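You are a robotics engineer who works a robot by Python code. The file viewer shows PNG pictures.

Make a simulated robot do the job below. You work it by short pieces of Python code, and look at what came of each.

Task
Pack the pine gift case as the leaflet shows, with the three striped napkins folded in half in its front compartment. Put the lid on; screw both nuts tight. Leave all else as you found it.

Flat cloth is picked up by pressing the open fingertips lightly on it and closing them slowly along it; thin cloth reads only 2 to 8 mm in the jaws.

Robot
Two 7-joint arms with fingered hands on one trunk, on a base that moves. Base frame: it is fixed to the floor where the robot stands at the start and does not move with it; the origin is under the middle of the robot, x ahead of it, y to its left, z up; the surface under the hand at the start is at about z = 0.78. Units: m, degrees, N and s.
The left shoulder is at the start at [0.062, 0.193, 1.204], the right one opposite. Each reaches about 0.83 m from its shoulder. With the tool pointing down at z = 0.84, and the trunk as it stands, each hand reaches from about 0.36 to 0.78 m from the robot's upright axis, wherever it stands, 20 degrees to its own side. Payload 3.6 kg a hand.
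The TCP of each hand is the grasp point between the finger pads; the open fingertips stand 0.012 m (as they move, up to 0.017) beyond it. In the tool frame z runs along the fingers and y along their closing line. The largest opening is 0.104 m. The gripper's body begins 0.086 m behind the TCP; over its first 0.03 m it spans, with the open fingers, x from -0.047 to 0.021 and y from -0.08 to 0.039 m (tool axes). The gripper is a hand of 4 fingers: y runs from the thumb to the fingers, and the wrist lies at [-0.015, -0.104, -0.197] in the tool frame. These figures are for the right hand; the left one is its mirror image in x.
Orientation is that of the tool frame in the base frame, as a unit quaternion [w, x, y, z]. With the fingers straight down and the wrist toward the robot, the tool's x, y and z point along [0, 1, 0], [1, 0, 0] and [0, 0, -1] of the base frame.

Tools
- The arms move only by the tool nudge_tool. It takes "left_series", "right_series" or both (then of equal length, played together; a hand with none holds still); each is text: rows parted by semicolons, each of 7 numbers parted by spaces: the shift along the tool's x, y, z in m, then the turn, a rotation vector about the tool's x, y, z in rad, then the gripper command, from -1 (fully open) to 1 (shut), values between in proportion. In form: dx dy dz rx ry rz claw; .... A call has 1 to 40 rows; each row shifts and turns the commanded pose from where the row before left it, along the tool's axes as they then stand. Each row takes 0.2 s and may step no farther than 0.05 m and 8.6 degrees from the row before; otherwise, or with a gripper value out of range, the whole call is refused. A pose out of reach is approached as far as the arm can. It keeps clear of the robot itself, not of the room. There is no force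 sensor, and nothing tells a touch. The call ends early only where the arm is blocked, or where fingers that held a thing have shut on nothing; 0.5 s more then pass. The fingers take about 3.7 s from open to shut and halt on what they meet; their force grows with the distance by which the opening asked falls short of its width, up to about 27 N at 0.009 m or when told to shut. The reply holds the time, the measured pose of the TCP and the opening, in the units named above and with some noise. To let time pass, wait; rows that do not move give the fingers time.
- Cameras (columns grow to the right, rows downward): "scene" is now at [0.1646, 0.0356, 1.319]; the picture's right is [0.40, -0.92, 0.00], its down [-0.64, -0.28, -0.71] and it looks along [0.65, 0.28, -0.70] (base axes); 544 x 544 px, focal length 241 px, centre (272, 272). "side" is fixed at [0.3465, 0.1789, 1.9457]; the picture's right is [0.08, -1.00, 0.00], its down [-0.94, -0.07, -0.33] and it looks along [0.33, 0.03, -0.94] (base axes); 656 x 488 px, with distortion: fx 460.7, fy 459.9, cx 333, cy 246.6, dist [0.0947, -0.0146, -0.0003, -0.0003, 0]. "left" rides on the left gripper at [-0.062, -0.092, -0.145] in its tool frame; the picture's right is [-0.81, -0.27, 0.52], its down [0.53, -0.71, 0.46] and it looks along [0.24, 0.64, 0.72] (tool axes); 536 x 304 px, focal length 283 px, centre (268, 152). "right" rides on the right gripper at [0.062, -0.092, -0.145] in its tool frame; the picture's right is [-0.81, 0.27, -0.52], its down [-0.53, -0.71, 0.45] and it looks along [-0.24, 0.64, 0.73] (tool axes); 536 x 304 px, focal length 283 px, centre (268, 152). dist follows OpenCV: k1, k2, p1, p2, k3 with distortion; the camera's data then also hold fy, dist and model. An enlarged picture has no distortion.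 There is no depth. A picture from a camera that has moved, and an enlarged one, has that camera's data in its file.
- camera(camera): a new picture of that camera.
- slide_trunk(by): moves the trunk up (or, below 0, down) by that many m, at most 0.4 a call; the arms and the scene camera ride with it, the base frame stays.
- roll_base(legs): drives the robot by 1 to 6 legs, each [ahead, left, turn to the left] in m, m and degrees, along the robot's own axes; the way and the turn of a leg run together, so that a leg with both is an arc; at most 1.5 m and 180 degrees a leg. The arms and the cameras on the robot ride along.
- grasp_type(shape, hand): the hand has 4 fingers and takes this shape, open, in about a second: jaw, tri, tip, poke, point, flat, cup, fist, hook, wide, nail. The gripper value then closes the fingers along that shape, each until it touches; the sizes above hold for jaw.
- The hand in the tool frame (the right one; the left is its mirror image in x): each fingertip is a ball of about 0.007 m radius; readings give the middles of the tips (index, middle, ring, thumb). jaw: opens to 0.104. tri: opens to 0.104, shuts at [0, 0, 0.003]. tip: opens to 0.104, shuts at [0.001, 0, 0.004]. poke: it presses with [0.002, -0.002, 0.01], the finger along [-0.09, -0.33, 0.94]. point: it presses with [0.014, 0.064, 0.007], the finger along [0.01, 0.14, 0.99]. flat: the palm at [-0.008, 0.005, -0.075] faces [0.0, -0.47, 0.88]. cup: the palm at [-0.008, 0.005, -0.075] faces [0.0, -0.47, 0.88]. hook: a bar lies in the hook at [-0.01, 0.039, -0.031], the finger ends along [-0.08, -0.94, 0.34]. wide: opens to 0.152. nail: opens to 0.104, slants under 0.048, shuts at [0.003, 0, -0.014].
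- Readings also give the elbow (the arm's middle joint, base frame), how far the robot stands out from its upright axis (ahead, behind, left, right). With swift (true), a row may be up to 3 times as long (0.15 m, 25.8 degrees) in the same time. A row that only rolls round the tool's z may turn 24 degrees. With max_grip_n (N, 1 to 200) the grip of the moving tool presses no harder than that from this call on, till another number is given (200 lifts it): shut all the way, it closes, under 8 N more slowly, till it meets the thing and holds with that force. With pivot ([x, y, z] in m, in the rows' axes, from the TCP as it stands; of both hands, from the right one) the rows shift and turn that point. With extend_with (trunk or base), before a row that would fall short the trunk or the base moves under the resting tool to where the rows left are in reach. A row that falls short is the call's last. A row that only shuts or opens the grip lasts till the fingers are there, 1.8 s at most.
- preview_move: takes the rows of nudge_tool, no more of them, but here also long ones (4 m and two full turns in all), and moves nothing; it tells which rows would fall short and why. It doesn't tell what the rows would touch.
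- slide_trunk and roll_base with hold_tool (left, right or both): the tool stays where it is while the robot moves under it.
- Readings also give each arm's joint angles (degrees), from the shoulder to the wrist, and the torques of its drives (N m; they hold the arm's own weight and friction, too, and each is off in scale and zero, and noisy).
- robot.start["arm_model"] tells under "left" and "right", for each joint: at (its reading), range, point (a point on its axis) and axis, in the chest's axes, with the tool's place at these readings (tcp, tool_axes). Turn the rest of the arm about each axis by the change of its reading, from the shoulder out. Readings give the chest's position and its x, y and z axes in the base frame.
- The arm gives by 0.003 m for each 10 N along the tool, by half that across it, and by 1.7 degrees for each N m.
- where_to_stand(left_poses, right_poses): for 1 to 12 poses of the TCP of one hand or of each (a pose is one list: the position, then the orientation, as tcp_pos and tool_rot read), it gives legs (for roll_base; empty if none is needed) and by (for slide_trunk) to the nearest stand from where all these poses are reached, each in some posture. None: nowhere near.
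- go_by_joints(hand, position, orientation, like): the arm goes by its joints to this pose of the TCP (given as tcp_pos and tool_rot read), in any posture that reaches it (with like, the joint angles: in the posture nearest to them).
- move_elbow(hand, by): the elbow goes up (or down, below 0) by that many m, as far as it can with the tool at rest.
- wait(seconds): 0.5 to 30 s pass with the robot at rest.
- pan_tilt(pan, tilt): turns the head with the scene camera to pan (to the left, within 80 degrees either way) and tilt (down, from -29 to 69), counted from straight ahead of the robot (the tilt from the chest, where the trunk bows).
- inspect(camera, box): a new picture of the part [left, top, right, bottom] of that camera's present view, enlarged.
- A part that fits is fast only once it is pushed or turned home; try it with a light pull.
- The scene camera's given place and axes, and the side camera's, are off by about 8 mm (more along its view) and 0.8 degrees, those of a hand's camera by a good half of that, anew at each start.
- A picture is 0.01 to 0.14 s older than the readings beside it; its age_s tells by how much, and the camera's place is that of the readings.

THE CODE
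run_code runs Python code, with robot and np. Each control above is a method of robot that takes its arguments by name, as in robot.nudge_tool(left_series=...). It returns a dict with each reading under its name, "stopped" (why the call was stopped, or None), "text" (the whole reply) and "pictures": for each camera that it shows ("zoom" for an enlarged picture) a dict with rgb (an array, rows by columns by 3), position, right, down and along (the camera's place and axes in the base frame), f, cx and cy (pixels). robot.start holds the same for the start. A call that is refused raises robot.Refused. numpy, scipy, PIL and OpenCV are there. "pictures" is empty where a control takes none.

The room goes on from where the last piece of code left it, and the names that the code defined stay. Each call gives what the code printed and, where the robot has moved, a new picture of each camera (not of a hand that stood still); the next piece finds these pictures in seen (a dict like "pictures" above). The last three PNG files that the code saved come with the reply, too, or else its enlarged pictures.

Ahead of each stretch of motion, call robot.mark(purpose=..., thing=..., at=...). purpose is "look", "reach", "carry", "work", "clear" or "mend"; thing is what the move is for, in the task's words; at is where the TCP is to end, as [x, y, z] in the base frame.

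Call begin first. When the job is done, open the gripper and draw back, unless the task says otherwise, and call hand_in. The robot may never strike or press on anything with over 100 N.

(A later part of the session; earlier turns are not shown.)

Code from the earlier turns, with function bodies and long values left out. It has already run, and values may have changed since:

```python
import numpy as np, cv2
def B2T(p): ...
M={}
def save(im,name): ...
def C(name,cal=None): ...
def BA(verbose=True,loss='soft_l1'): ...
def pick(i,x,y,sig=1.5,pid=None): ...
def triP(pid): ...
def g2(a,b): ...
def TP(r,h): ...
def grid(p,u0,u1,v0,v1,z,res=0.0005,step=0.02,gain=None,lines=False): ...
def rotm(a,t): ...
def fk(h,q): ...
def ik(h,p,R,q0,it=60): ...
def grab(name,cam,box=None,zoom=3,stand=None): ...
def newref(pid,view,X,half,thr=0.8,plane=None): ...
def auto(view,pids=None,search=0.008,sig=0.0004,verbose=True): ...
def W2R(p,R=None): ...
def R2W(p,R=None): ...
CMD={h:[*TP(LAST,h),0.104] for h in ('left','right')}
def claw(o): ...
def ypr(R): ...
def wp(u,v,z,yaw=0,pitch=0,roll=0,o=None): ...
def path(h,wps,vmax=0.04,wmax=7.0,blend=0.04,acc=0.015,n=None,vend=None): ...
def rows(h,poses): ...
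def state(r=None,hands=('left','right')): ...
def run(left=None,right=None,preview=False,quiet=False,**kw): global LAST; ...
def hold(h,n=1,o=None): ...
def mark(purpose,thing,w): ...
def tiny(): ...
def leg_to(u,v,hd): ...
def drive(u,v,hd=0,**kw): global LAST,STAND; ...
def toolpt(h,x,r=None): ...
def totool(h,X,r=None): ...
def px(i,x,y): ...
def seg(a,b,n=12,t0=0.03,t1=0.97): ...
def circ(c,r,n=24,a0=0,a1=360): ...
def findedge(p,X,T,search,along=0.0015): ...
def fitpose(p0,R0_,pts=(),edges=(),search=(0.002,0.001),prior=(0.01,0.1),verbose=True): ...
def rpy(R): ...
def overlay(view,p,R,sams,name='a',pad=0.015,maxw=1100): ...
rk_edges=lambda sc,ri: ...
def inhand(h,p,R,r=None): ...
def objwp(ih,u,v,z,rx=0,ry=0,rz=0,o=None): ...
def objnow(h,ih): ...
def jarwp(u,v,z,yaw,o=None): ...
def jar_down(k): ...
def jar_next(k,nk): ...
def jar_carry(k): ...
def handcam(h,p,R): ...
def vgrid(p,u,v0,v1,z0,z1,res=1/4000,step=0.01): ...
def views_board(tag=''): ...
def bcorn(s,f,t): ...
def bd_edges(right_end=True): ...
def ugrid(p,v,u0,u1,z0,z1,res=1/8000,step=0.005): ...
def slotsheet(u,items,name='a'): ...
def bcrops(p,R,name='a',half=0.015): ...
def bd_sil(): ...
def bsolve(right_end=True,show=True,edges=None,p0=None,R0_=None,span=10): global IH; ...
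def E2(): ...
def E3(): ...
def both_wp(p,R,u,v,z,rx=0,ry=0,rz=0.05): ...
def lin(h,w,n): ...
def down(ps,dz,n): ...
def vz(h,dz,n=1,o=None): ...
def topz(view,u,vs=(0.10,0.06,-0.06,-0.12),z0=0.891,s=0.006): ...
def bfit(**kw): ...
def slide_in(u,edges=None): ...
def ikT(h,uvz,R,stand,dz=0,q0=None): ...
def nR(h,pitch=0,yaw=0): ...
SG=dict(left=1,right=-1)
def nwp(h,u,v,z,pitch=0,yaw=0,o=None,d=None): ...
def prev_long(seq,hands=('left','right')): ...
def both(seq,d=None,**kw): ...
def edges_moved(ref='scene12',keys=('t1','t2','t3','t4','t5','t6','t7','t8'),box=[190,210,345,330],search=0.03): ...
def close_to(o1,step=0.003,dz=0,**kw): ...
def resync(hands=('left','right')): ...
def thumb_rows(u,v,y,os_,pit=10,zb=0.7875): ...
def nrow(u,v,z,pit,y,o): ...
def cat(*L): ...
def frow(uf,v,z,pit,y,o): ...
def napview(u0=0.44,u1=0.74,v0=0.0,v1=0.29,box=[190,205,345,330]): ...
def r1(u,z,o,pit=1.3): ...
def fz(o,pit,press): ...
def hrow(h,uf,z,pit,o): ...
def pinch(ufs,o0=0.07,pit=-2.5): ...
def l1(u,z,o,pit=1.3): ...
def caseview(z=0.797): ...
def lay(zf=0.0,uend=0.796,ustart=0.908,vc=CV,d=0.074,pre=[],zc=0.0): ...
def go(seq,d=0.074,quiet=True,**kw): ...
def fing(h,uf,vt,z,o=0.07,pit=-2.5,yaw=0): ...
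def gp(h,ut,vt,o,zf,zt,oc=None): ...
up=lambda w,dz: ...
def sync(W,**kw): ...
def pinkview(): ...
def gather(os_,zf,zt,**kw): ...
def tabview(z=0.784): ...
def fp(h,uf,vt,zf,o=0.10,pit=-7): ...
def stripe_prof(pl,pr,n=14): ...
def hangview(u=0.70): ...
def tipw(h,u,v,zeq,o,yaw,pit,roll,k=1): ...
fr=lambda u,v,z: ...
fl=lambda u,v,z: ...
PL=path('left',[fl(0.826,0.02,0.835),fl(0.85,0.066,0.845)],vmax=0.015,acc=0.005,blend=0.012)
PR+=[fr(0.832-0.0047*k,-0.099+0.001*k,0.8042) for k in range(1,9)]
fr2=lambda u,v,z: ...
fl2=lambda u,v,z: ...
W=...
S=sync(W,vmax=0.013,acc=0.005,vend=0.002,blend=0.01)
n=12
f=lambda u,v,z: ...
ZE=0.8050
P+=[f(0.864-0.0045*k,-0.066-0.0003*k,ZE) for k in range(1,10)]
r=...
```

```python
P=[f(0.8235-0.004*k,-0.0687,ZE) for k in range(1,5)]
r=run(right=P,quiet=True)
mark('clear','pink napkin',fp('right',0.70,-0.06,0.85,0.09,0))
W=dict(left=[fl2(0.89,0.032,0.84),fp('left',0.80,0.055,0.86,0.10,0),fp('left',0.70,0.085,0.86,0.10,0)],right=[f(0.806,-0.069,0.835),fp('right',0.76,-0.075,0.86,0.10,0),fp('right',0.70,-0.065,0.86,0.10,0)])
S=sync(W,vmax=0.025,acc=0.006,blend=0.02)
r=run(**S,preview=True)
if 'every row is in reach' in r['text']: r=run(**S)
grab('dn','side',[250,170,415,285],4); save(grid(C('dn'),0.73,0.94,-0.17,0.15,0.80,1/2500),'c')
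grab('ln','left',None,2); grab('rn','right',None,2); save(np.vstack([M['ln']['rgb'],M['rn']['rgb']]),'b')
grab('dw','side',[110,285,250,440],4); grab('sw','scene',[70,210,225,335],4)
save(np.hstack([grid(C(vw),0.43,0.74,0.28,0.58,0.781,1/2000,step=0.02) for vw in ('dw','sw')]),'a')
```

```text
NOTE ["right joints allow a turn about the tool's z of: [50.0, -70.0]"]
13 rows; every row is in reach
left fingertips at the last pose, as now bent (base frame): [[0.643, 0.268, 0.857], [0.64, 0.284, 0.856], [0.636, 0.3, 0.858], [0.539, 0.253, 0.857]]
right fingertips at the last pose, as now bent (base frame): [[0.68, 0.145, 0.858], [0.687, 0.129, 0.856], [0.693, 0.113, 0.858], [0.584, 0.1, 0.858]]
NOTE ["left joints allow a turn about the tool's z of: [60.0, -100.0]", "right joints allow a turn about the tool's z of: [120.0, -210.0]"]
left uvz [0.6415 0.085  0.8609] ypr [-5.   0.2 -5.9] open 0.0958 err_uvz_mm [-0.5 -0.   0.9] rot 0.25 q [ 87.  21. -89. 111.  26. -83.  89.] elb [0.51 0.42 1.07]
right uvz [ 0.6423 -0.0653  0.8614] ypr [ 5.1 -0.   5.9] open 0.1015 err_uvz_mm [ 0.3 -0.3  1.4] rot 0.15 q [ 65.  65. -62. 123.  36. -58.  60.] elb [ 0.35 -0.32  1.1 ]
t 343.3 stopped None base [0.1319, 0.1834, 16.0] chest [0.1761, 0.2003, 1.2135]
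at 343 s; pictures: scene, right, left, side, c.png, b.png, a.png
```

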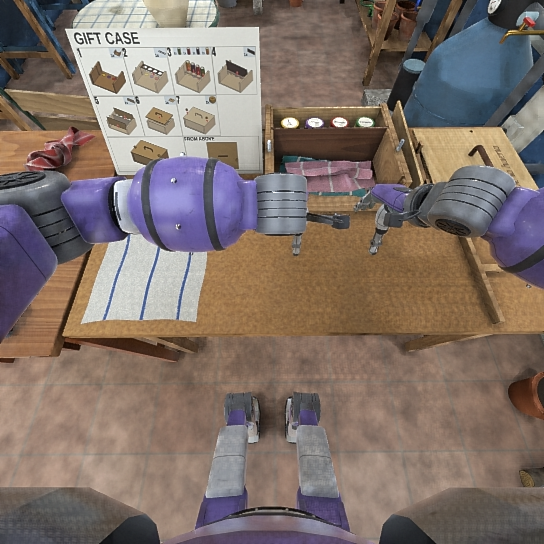

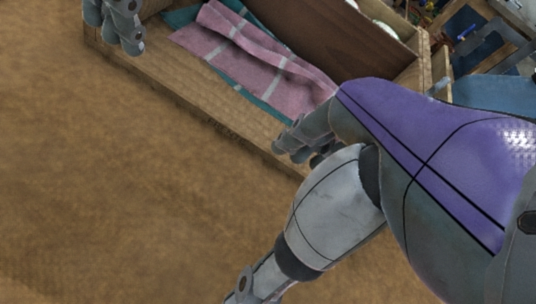

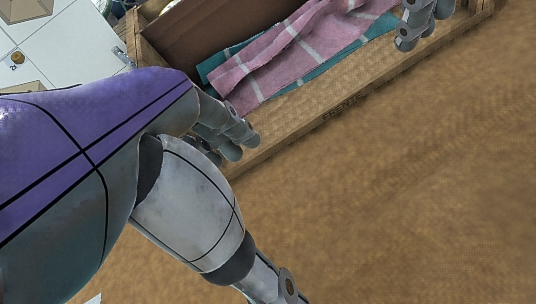

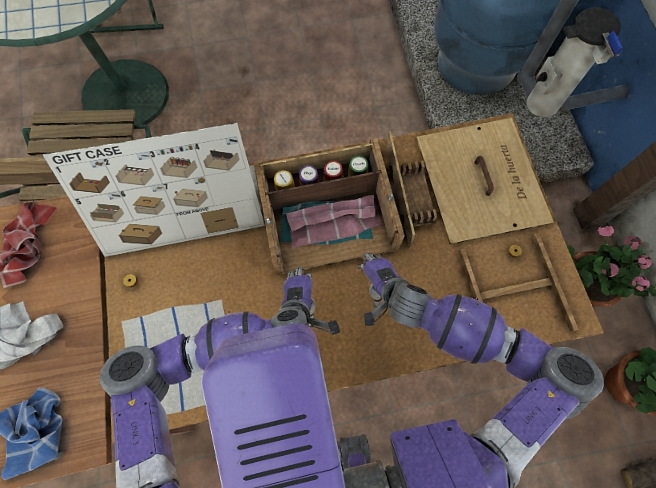

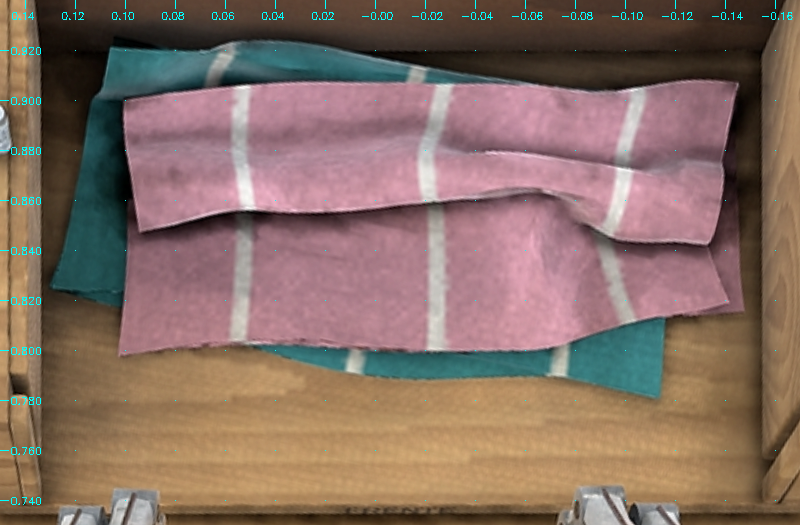

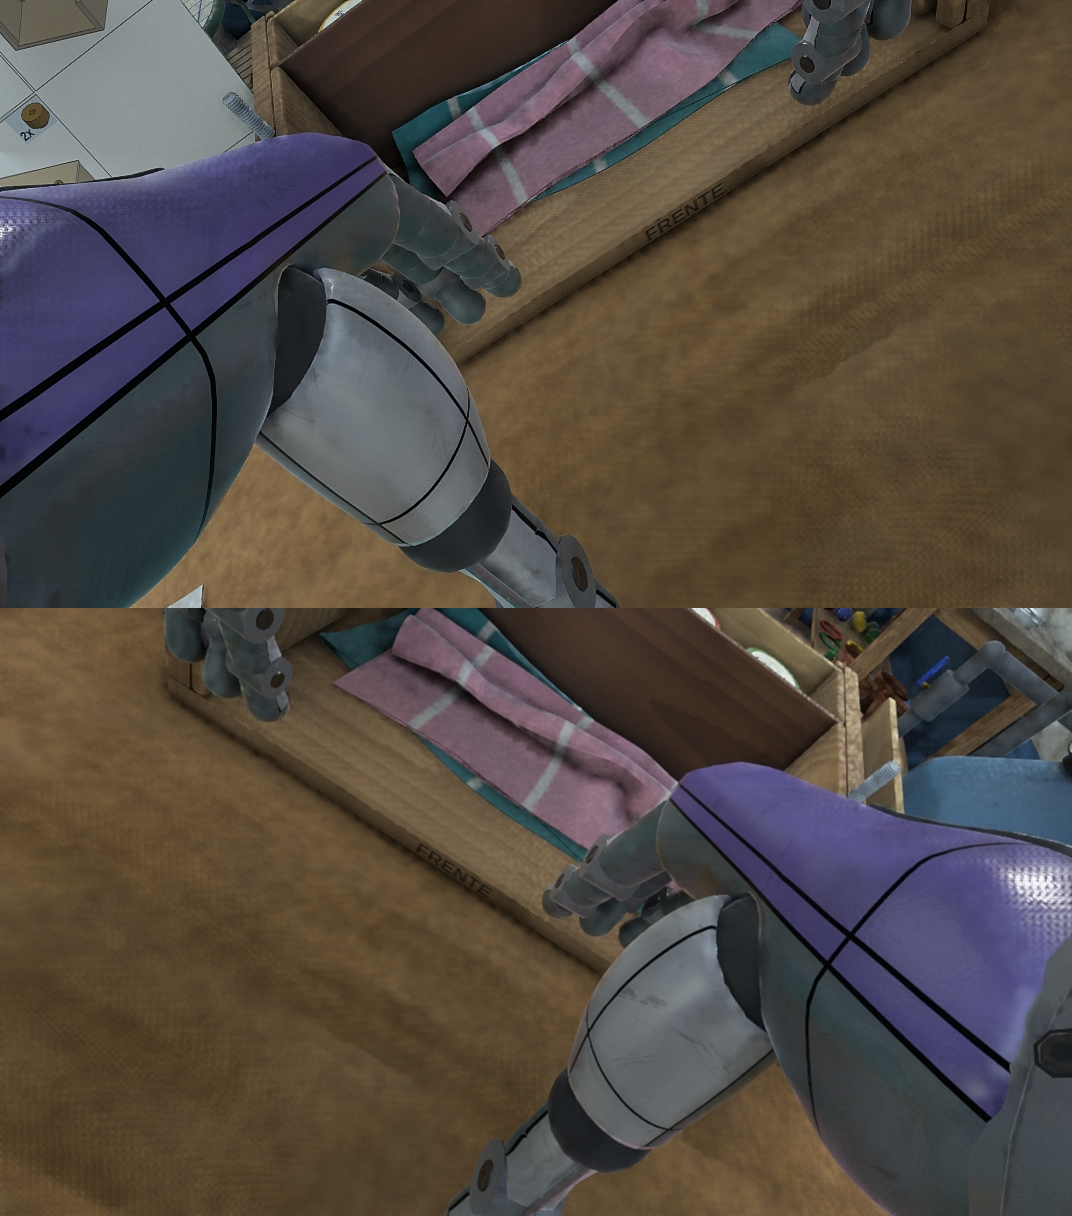

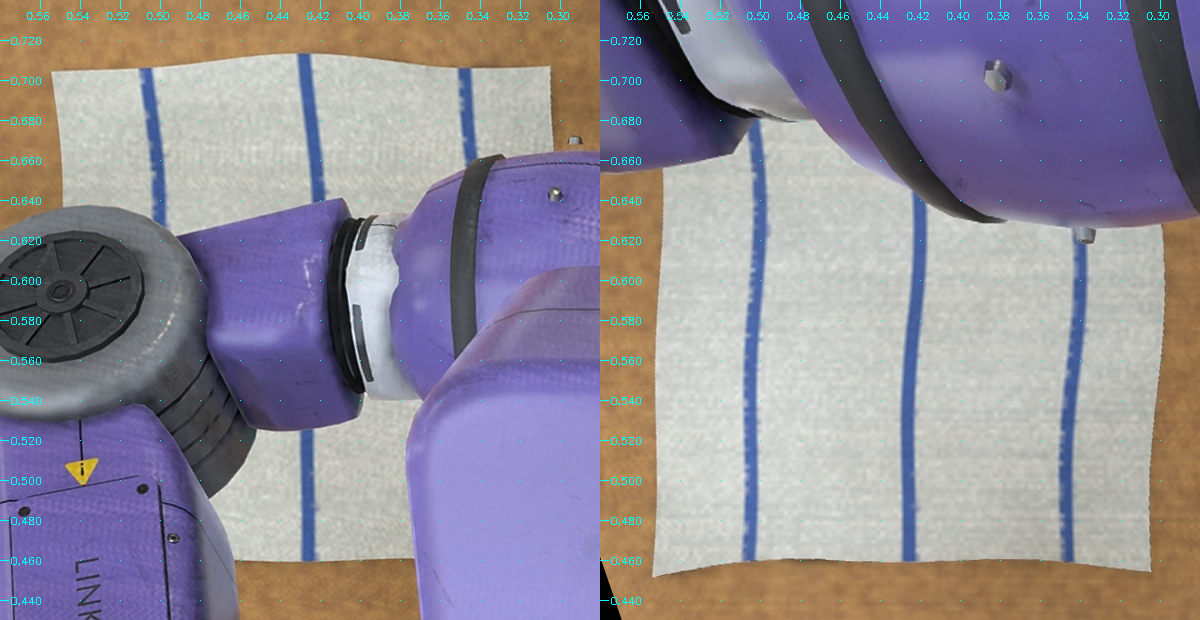

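```python
VT=dict(left=0.045,right=-0.083); UT=dict(left=0.809,right=0.815); O0=dict(left=0.043,right=0.036); O1=dict(left=0.072,right=0.066)
zf_,zt_=0.8062,0.8045
g0={h:gp(h,UT[h],VT[h],O0[h],zf_,zt_) for h in SG}
W={h:[(*nwp(h,0.76,VT[h]+SG[h]*0.005,0.855,2,0,None,0)[:2],O0[h]),up(g0[h],0.04),up(g0[h],0.012),g0[h]] for h in SG}
S=sync(W,vmax=0.025,acc=0.006,vend=0.002,blend=0.02)
n=7
for h in SG: S[h]+=[gp(h,UT[h],VT[h],O0[h]+(O1[h]-O0[h])*k/n,zf_,zt_) for k in range(1,n+1)]
r=run(**S,preview=True)
if 'every row is in reach' in r['text']:
    mark('work','pink napkin',S['right'][-1]); r=run(**S); print(r['left_fingertips'],r['right_fingertips'])
    if r['stopped']: resync()
caseview(0.80); save(np.vstack([M['ln']['rgb'],M['rn']['rgb']]),'b')
```

```text
24 rows; every row is in reach
left fingertips at the last pose, as now bent (base frame): [[0.862, 0.29, 0.806], [0.859, 0.307, 0.803], [0.856, 0.323, 0.805], [0.748, 0.274, 0.8]]
right fingertips at the last pose, as now bent (base frame): [[0.892, 0.189, 0.805], [0.901, 0.174, 0.803], [0.908, 0.159, 0.805], [0.79, 0.142, 0.8]]
NOTE ["left joints allow a turn about the tool's z of: [20.0, -10.0]", "right joints allow a turn about the tool's z of: [80.0, -10.0]"]
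left uvz [0.8527 0.0452 0.806 ] ypr [-5.   3.1 -6. ] open 0.074 err_uvz_mm [-0.3  0.2  2.2] rot 0.08 q [ 90.  -8. -84.  33.  39. -43.  57.] elb [0.52 0.26 1.08]
right uvz [ 0.8564 -0.0827  0.8071] ypr [4.9 3.1 6.1] open 0.0688 err_uvz_mm [0.4 0.3 3.3] rot 0.29 q [ 80.  34. -64.  60.  54. -40.  23.] elb [ 0.47 -0.2   1.06]
t 348.5 stopped None base [0.1319, 0.1834, 16.0] chest [0.1759, 0.2004, 1.213]
[[-0.0063, 0.0429, 0.0044], [0.0109, 0.0431, 0.0042], [0.0269, 0.0436, 0.0001], [-0.0003, -0.0486, 0.0015]] [[0.0067, 0.04, 0.0042], [-0.0111, 0.0406, 0.0046], [-0.0276, 0.04, -0.0005], [0.0014, -0.0456, 0.0027]]
at 349 s; pictures: scene, right, left, side, a.png, b.png
```

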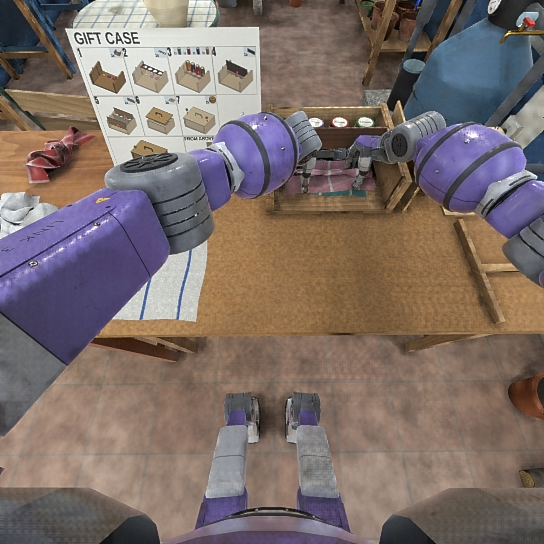

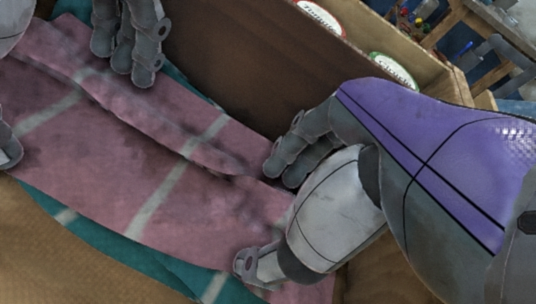

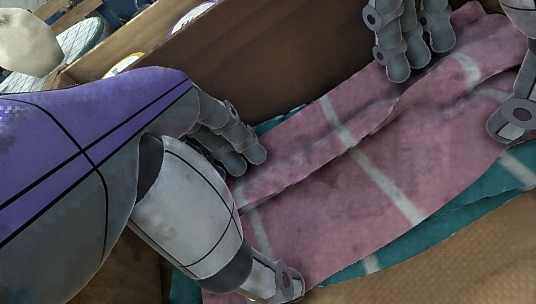

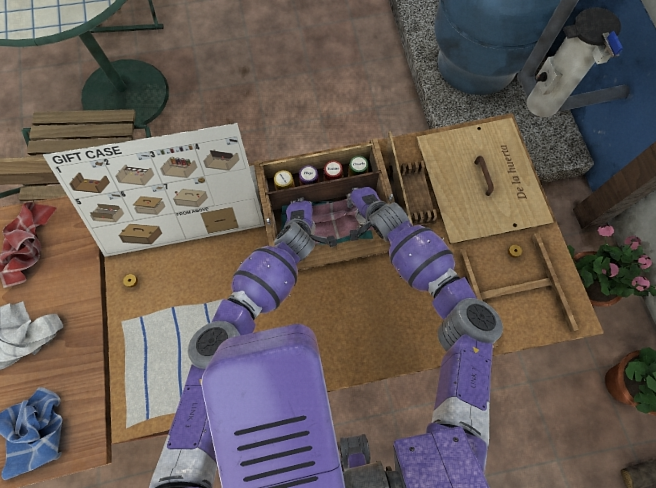

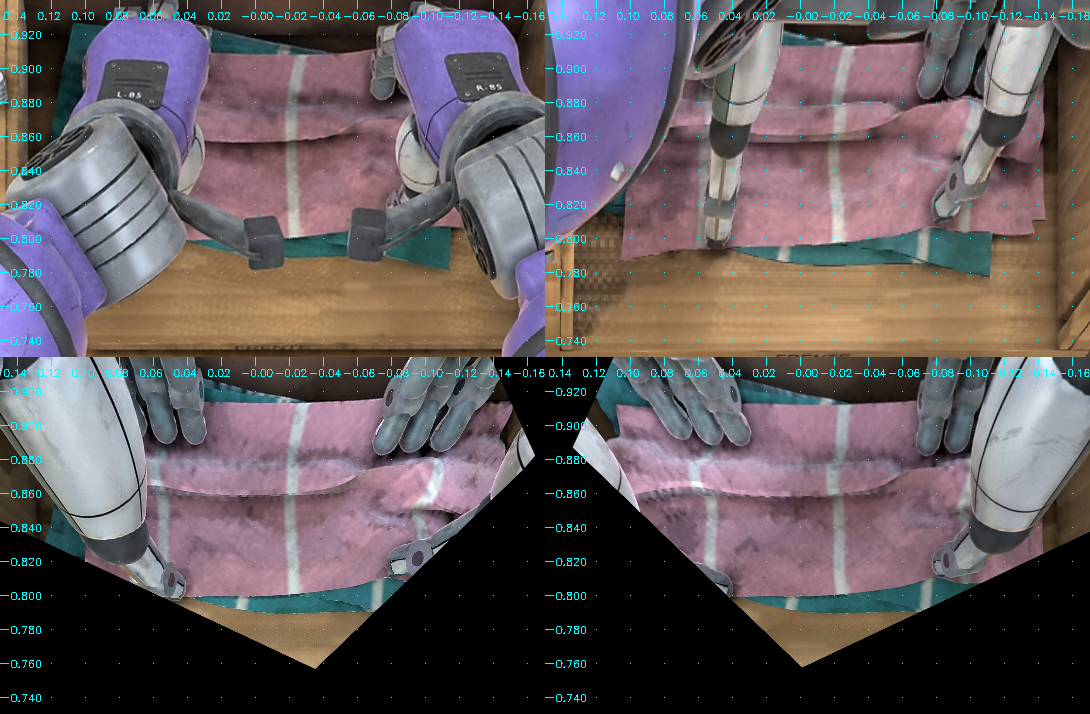

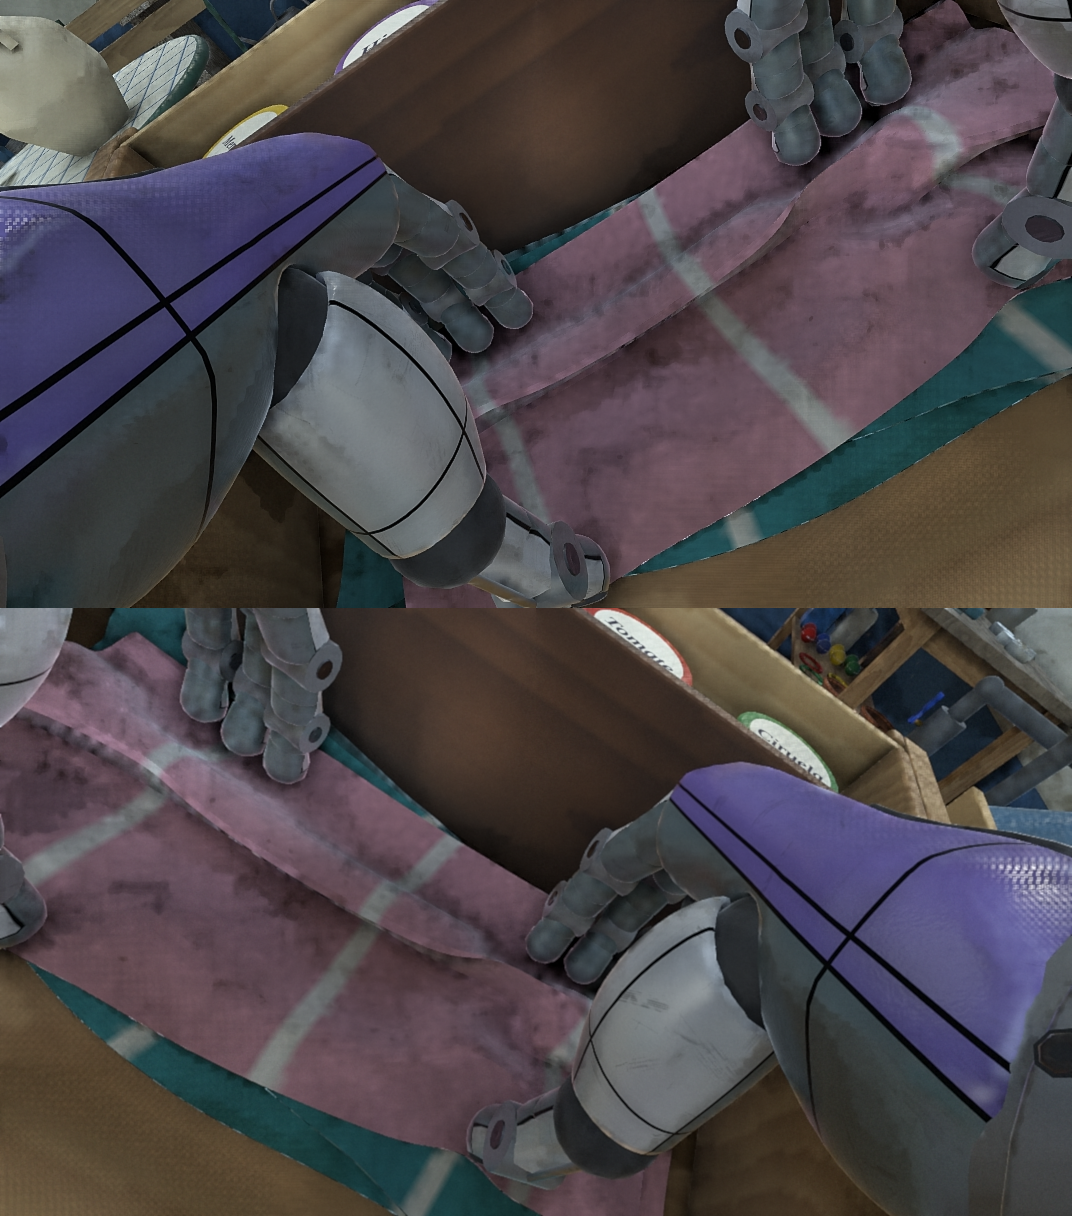

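```python
VT=dict(left=0.502,right=0.352); O=0.07; PIT=-4
g0={h:fp(h,0.621,VT[h],0.7912,O,PIT) for h in SG}
W=dict(left=[up((*CMD['left'][:2],O),0.03),fp('left',0.69,0.065,0.845,O,0),fp('left',0.635,0.30,0.84,O,-2),up(g0['left'],0.022),g0['left']],
       right=[up((*CMD['right'][:2],O),0.03),fp('right',0.69,-0.083,0.845,O,0),fp('right',0.635,0.15,0.84,O,-2),up(g0['right'],0.022),g0['right']])
S=sync(W,vmax=0.04,acc=0.008,vend=0.002,blend=0.04)
print(min(np.linalg.norm(a[0]-b[0]) for a,b in zip(S['left'],S['right'])))
for a,b in zip(S['left'],S['right']): print(B2T(a[0]),B2T(b[0]))
n=11
S2={h:[fp(h,0.621-0.055*k/n,VT[h],0.7912,O,PIT) for k in range(1,n+1)] for h in SG}
r=run(**{h:(S[h]+S2[h])[:40] for h in SG},preview=True)
```

```text
0.1280351514262117
[0.8526 0.0448 0.8123] [ 0.8556 -0.0832  0.8123]
[0.8512 0.045  0.8268] [ 0.8542 -0.0832  0.8268]
[0.835  0.0465 0.8348] [ 0.8379 -0.0832  0.8348]
[0.8043 0.0495 0.8365] [ 0.807  -0.0832  0.8364]
[0.7669 0.0531 0.8385] [ 0.7694 -0.0832  0.8384]
[0.7283 0.0569 0.8406] [ 0.7307 -0.0832  0.8405]
[0.6898 0.0606 0.8427] [ 0.692  -0.0832  0.8426]
[0.6573 0.0712 0.8442] [ 0.6587 -0.0765  0.8442]
[0.6391 0.0981 0.8445] [ 0.6396 -0.0517  0.8445]
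[0.6301 0.1356 0.8439] [ 0.6304 -0.0143  0.844 ]
[0.6216 0.1722 0.8434] [0.6218 0.0222 0.8434]
[0.6135 0.207  0.8429] [0.6136 0.057  0.8429]
[0.6058 0.2399 0.8424] [0.6059 0.0899 0.8424]
[0.5986 0.271  0.8419] [0.5987 0.121  0.8419]
[0.5933 0.3004 0.8404] [0.5934 0.1504 0.8404]
[0.59   0.3281 0.8379] [0.59   0.1781 0.8379]
[0.5881 0.3542 0.8347] [0.5881 0.2041 0.8347]
[0.5865 0.3783 0.8317] [0.5865 0.2283 0.8317]
[0.5849 0.4007 0.8289] [0.5849 0.2506 0.8289]
[0.5836 0.4211 0.8263] [0.5836 0.2711 0.8263]
[0.5823 0.4397 0.824 ] [0.5823 0.2897 0.824 ]
[0.5812 0.4565 0.8219] [0.5811 0.3065 0.8219]
[0.5801 0.4714 0.82  ] [0.5801 0.3214 0.82  ]
[0.5793 0.4844 0.8184] [0.5792 0.3344 0.8184]
[0.5785 0.4951 0.8165] [0.5785 0.3451 0.8165]
[0.5782 0.5004 0.8119] [0.5782 0.3504 0.8119]
[0.5781 0.5018 0.8056] [0.5781 0.3518 0.8056]
[0.5781 0.5018 0.7999] [0.5781 0.3518 0.7999]
[0.5781 0.5018 0.7961] [0.5781 0.3518 0.7961]
[0.5781 0.5018 0.7942] [0.5781 0.3518 0.7942]
40 rows; every row is in reach
left fingertips at the last pose, as now bent (base frame): [[0.407, 0.633, 0.788], [0.403, 0.65, 0.787], [0.4, 0.667, 0.789], [0.319, 0.622, 0.795]]
right fingertips at the last pose, as now bent (base frame): [[0.433, 0.505, 0.79], [0.441, 0.49, 0.788], [0.445, 0.473, 0.791], [0.373, 0.476, 0.795]]
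at 349 s; pictures: scene, side
```

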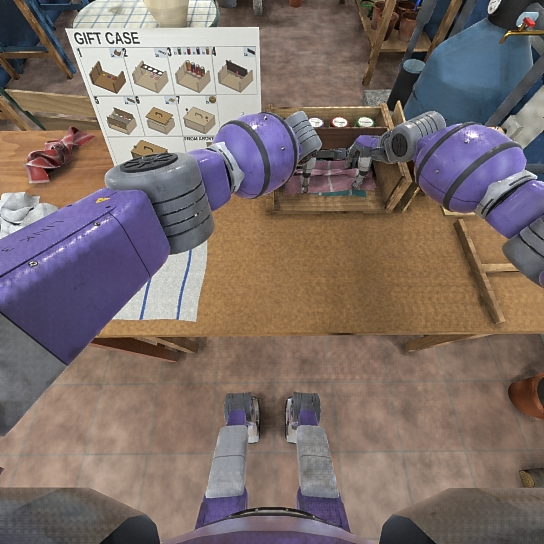

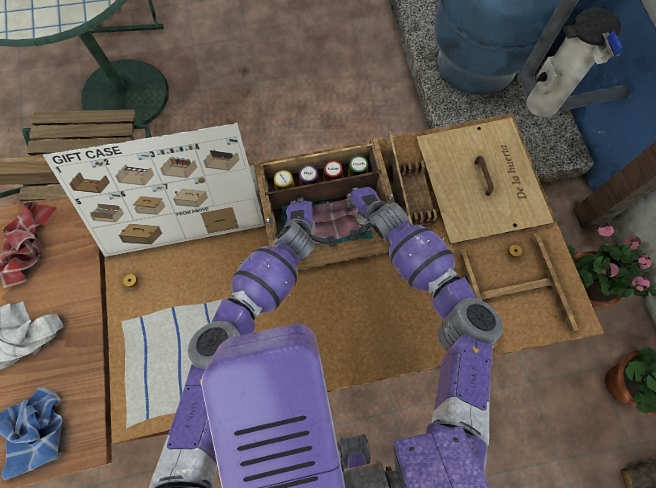

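```python
for h in SG: W[h][-1]=up(g0[h],0.007)
S=sync(W,vmax=0.04,acc=0.008,vend=0.006,blend=0.04)
for h in SG: S[h]+=[up(g0[h],0.003),up(g0[h],0.001),g0[h]]
mark('reach','white napkin',g0['right']); r=run(**S)
if not r['stopped']:
    mark('work','white napkin',S2['right'][-1]); r=run(**S2); print(r['left_fingertips'],r['right_fingertips'])
if r['stopped']: resync()
def whiteview():
    grab('ln','left',None,2); grab('rn','right',None,2); grab('dw','side',[110,285,250,440],4); grab('sw','scene',[70,210,225,335],4)
    save(np.vstack([np.hstack([grid(C(vw),0.44,0.72,0.28,0.58,0.782,1/1700,step=0.02) for vw in vs]) for vs in (('dw','sw'),('ln','rn'))]),'a')
    save(np.vstack([M['ln']['rgb'],M['rn']['rgb']]),'b')
grab('dn','side',[250,170,415,285],4); save(grid(C('dn'),0.73,0.94,-0.17,0.15,0.80,1/2500),'c')
whiteview()
```

```text
NOTE ["left joints allow a turn about the tool's z of: [0.0, -150.0]", "right joints allow a turn about the tool's z of: [40.0, -70.0]"]
left uvz [0.5791 0.5022 0.7958] ypr [-5.1 -3.6 -5.8] open 0.0693 err_uvz_mm [0.6 0.2 1.6] rot 0.48 q [ 81.  87. -97. 112.  43. -24.  52.] elb [0.28 0.64 1.18]
right uvz [0.5785 0.3522 0.7964] ypr [ 4.8 -3.9  5.9] open 0.0715 err_uvz_mm [0.  0.2 2.2] rot 0.25 q [ 72.  -8. -86.  85.  14. -86.  87.] elb [0.47 0.02 1.  ]
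t 354.7 stopped None base [0.1319, 0.1834, 16.0] chest [0.1761, 0.2002, 1.2125]
NOTE ["left joints allow a turn about the tool's z of: [0.0, -130.0]", "right joints allow a turn about the tool's z of: [40.0, -80.0]"]
left uvz [0.5246 0.5016 0.7961] ypr [-5.1 -3.5 -5.7] open 0.0695 err_uvz_mm [ 1.1 -0.4  1.9] rot 0.6 q [ 77.  94. -99. 120.  27. -21.  65.] elb [0.25 0.65 1.2 ]
right uvz [0.5237 0.3519 0.7966] ypr [ 4.8 -3.9  5.9] open 0.072 err_uvz_mm [ 0.3 -0.1  2.4] rot 0.25 q [ 68.  -8. -90.  92.  10. -93.  91.] elb [0.45 0.02 0.98]
t 357.4 stopped None base [0.1319, 0.1834, 16.0] chest [0.1763, 0.2002, 1.2132]
[[-0.0053, 0.0426, 0.0044], [0.0115, 0.0422, 0.0039], [0.0283, 0.043, 0.0009], [-0.0002, -0.0436, 0.0028]] [[0.0067, 0.0418, 0.0045], [-0.0107, 0.0419, 0.004], [-0.028, 0.0433, 0.0003], [0.0003, -0.043, 0.003]]
at 357 s; pictures: scene, right, left, side, c.png, a.png, b.png
```

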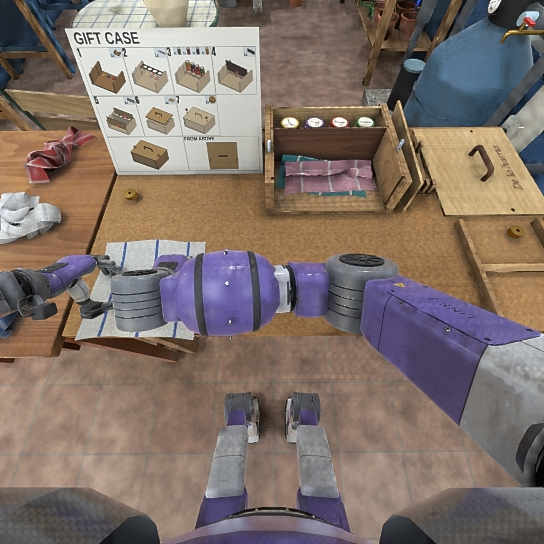

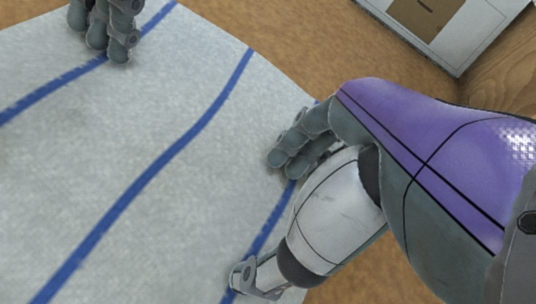

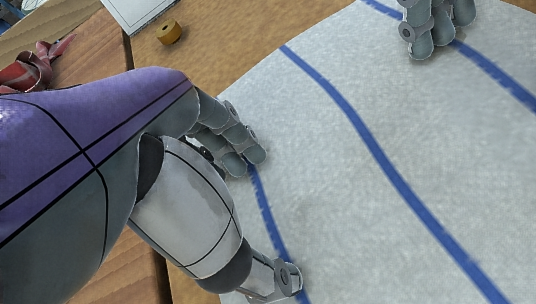

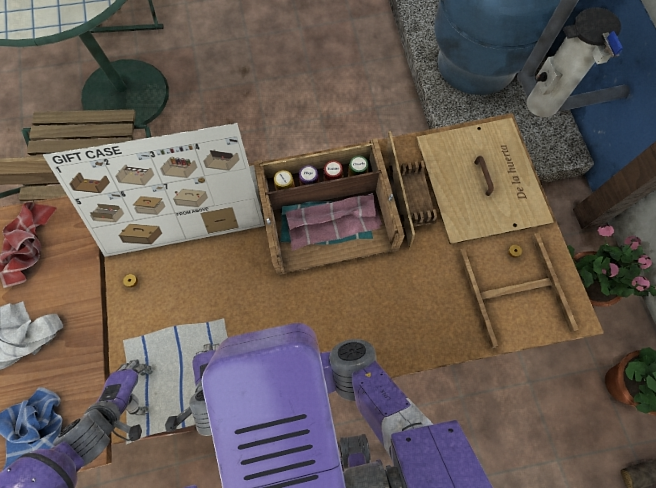

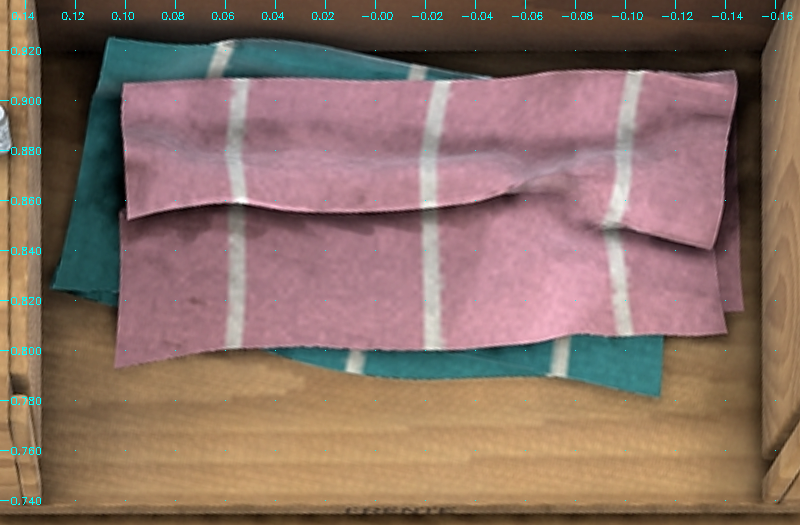

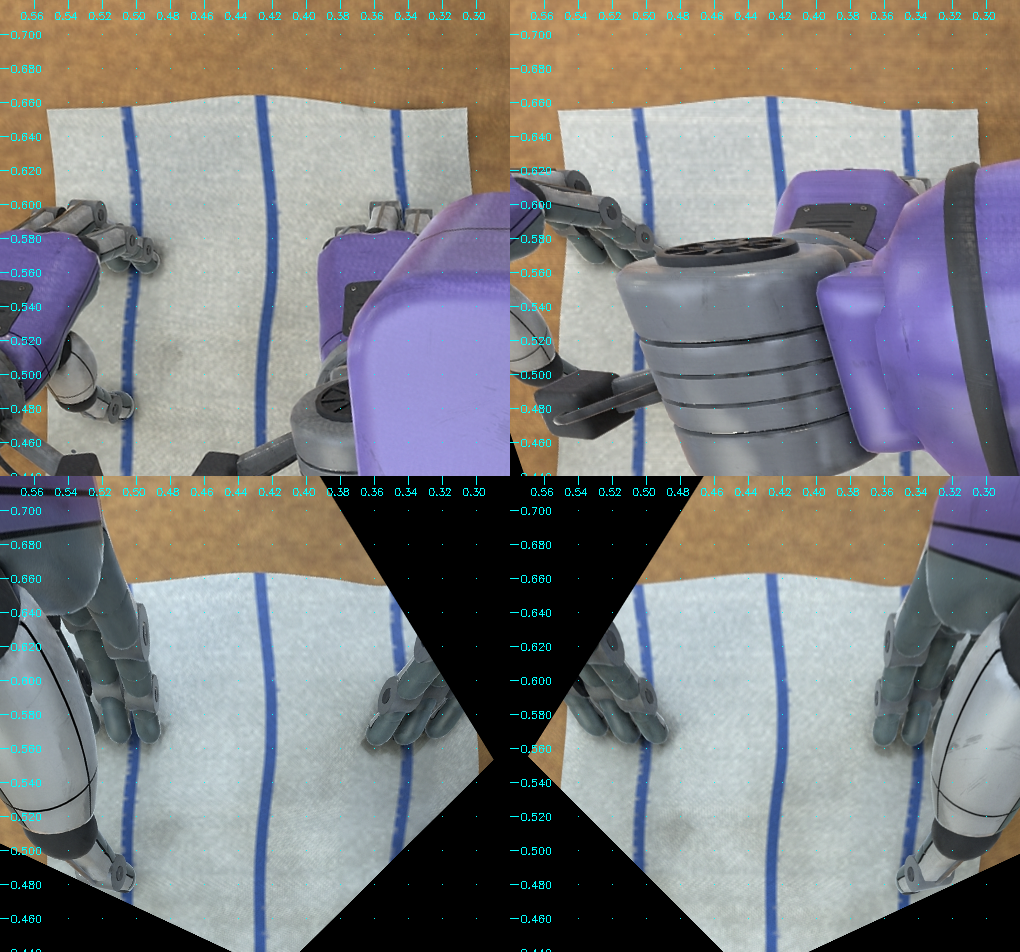

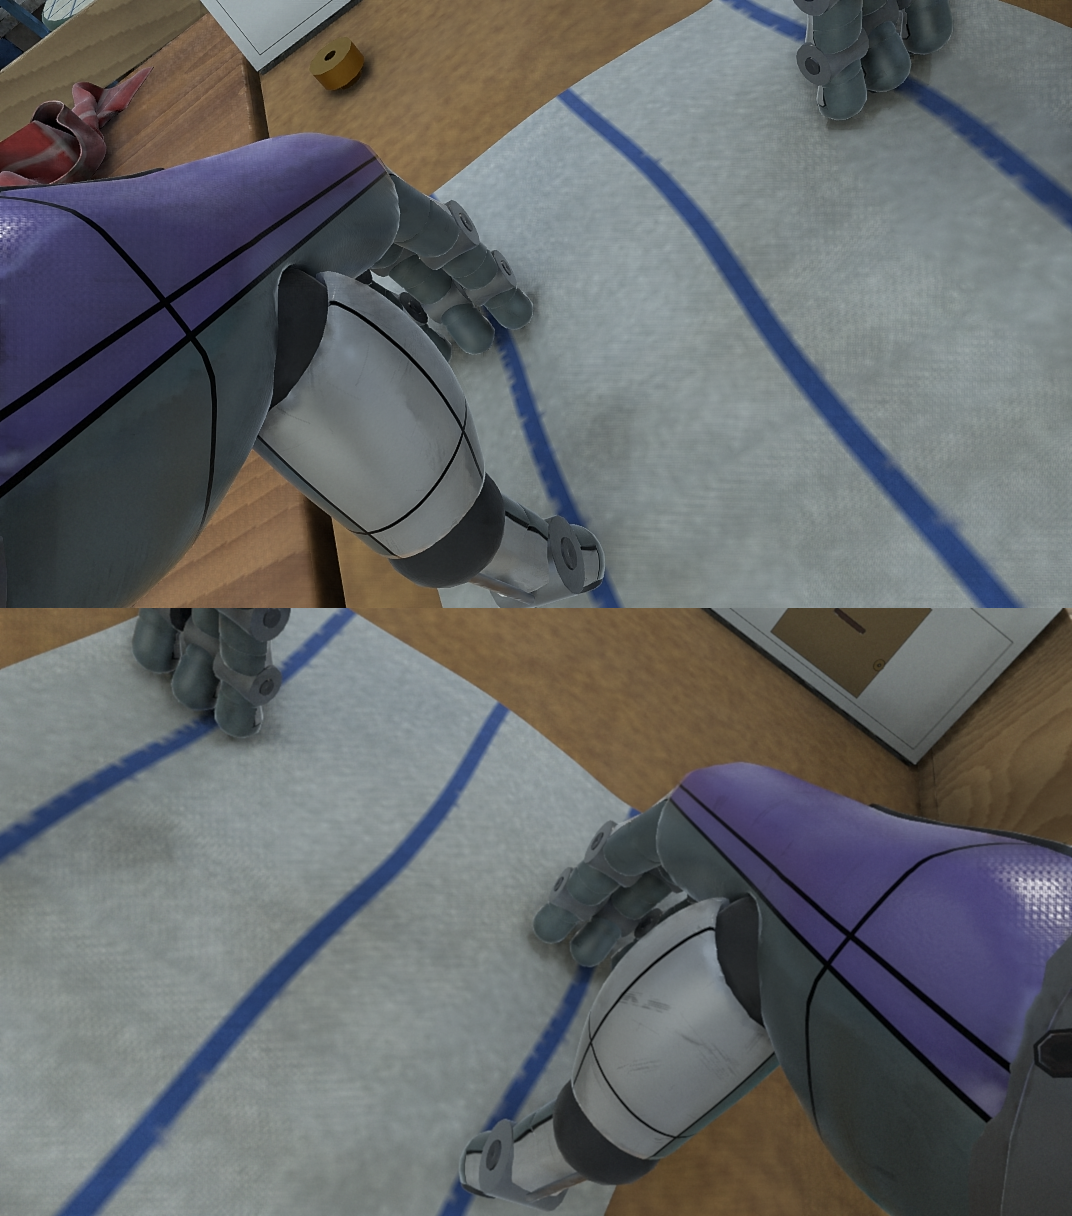

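```python
UT=dict(left=0.490,right=0.490)
g0={h:gp(h,UT[h],VT[h],0.08,0.7920,0.7918) for h in SG}
S={h:vz(h,0.005,1)+[up(g0[h],0.008),up(g0[h],0.008),up(g0[h],0.004),up(g0[h],0.0015),g0[h],g0[h]] for h in SG}
os_=np.arange(0.076,0.035,-0.004)
S2={h:[gp(h,UT[h],VT[h],float(o),0.7922,0.7920) for o in os_] for h in SG}
r=run(**{h:S[h]+S2[h] for h in SG},preview=True)
if 'every row is in reach' in r['text']:
    mark('work','white napkin',S2['right'][-1]); r=run(**S)
    r=run(**S2,max_grip_n=20); print(r['left_fingertips'],r['right_fingertips'])
    if r['stopped']: resync()
whiteview()
```

```text
18 rows; every row is in reach
left fingertips at the last pose, as now bent (base frame): [[0.395, 0.63, 0.79], [0.391, 0.646, 0.789], [0.389, 0.663, 0.791], [0.31, 0.619, 0.785]]
right fingertips at the last pose, as now bent (base frame): [[0.431, 0.505, 0.792], [0.437, 0.49, 0.79], [0.444, 0.474, 0.792], [0.354, 0.468, 0.787]]
NOTE ["left joints allow a turn about the tool's z of: [10.0, -130.0]", "right joints allow a turn about the tool's z of: [40.0, -90.0]"]
left uvz [0.5384 0.5012 0.7927] ypr [-5.1  1.9 -6. ] open 0.079 err_uvz_mm [ 0.4 -0.8  2.3] rot 0.1 q [  79.   92. -104.  118.    5.  -18.   84.] elb [0.26 0.65 1.19]
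right uvz [0.5377 0.3518 0.7928] ypr [4.8 1.6 6.4] open 0.0813 err_uvz_mm [-0.3 -0.2  2.4] rot 0.53 q [ 68.  -8. -93.  92.   5. -91.  93.] elb [0.45 0.02 0.98]
t 358.8 stopped None base [0.1319, 0.1834, 16.0] chest [0.176, 0.2, 1.2133]
NOTE ["left joints allow a turn about the tool's z of: [300.0, -120.0]", "right joints allow a turn about the tool's z of: [40.0, -90.0]"]
left uvz [0.5147 0.5024 0.7939] ypr [-5.2  3.5 -6. ] open 0.036 err_uvz_mm [-1.3  0.4  3.3] rot 0.19 q [  80.   96. -108.  121.  -12.  -18.   99.] elb [0.24 0.65 1.2 ]
right uvz [0.5152 0.3517 0.7937] ypr [4.8 3.6 6.3] open 0.0355 err_uvz_mm [-0.8 -0.3  3.1] rot 0.4 q [ 64.  -8. -93.  95.  -1. -94.  93.] elb [0.43 0.02 0.97]
t 361.5 stopped None base [0.1319, 0.1833, 16.0] chest [0.1752, 0.1997, 1.2132]
[[-0.0055, 0.0231, 0.0036], [0.0109, 0.0236, 0.0032], [0.0264, 0.0226, 0.0], [0.0009, -0.0272, 0.0031]] [[0.0062, 0.0249, 0.0037], [-0.0106, 0.0249, 0.0042], [-0.0274, 0.0248, -0.0008], [-0.0007, -0.0241, 0.003]]
at 362 s; pictures: scene, right, left, side, a.png, b.png
```

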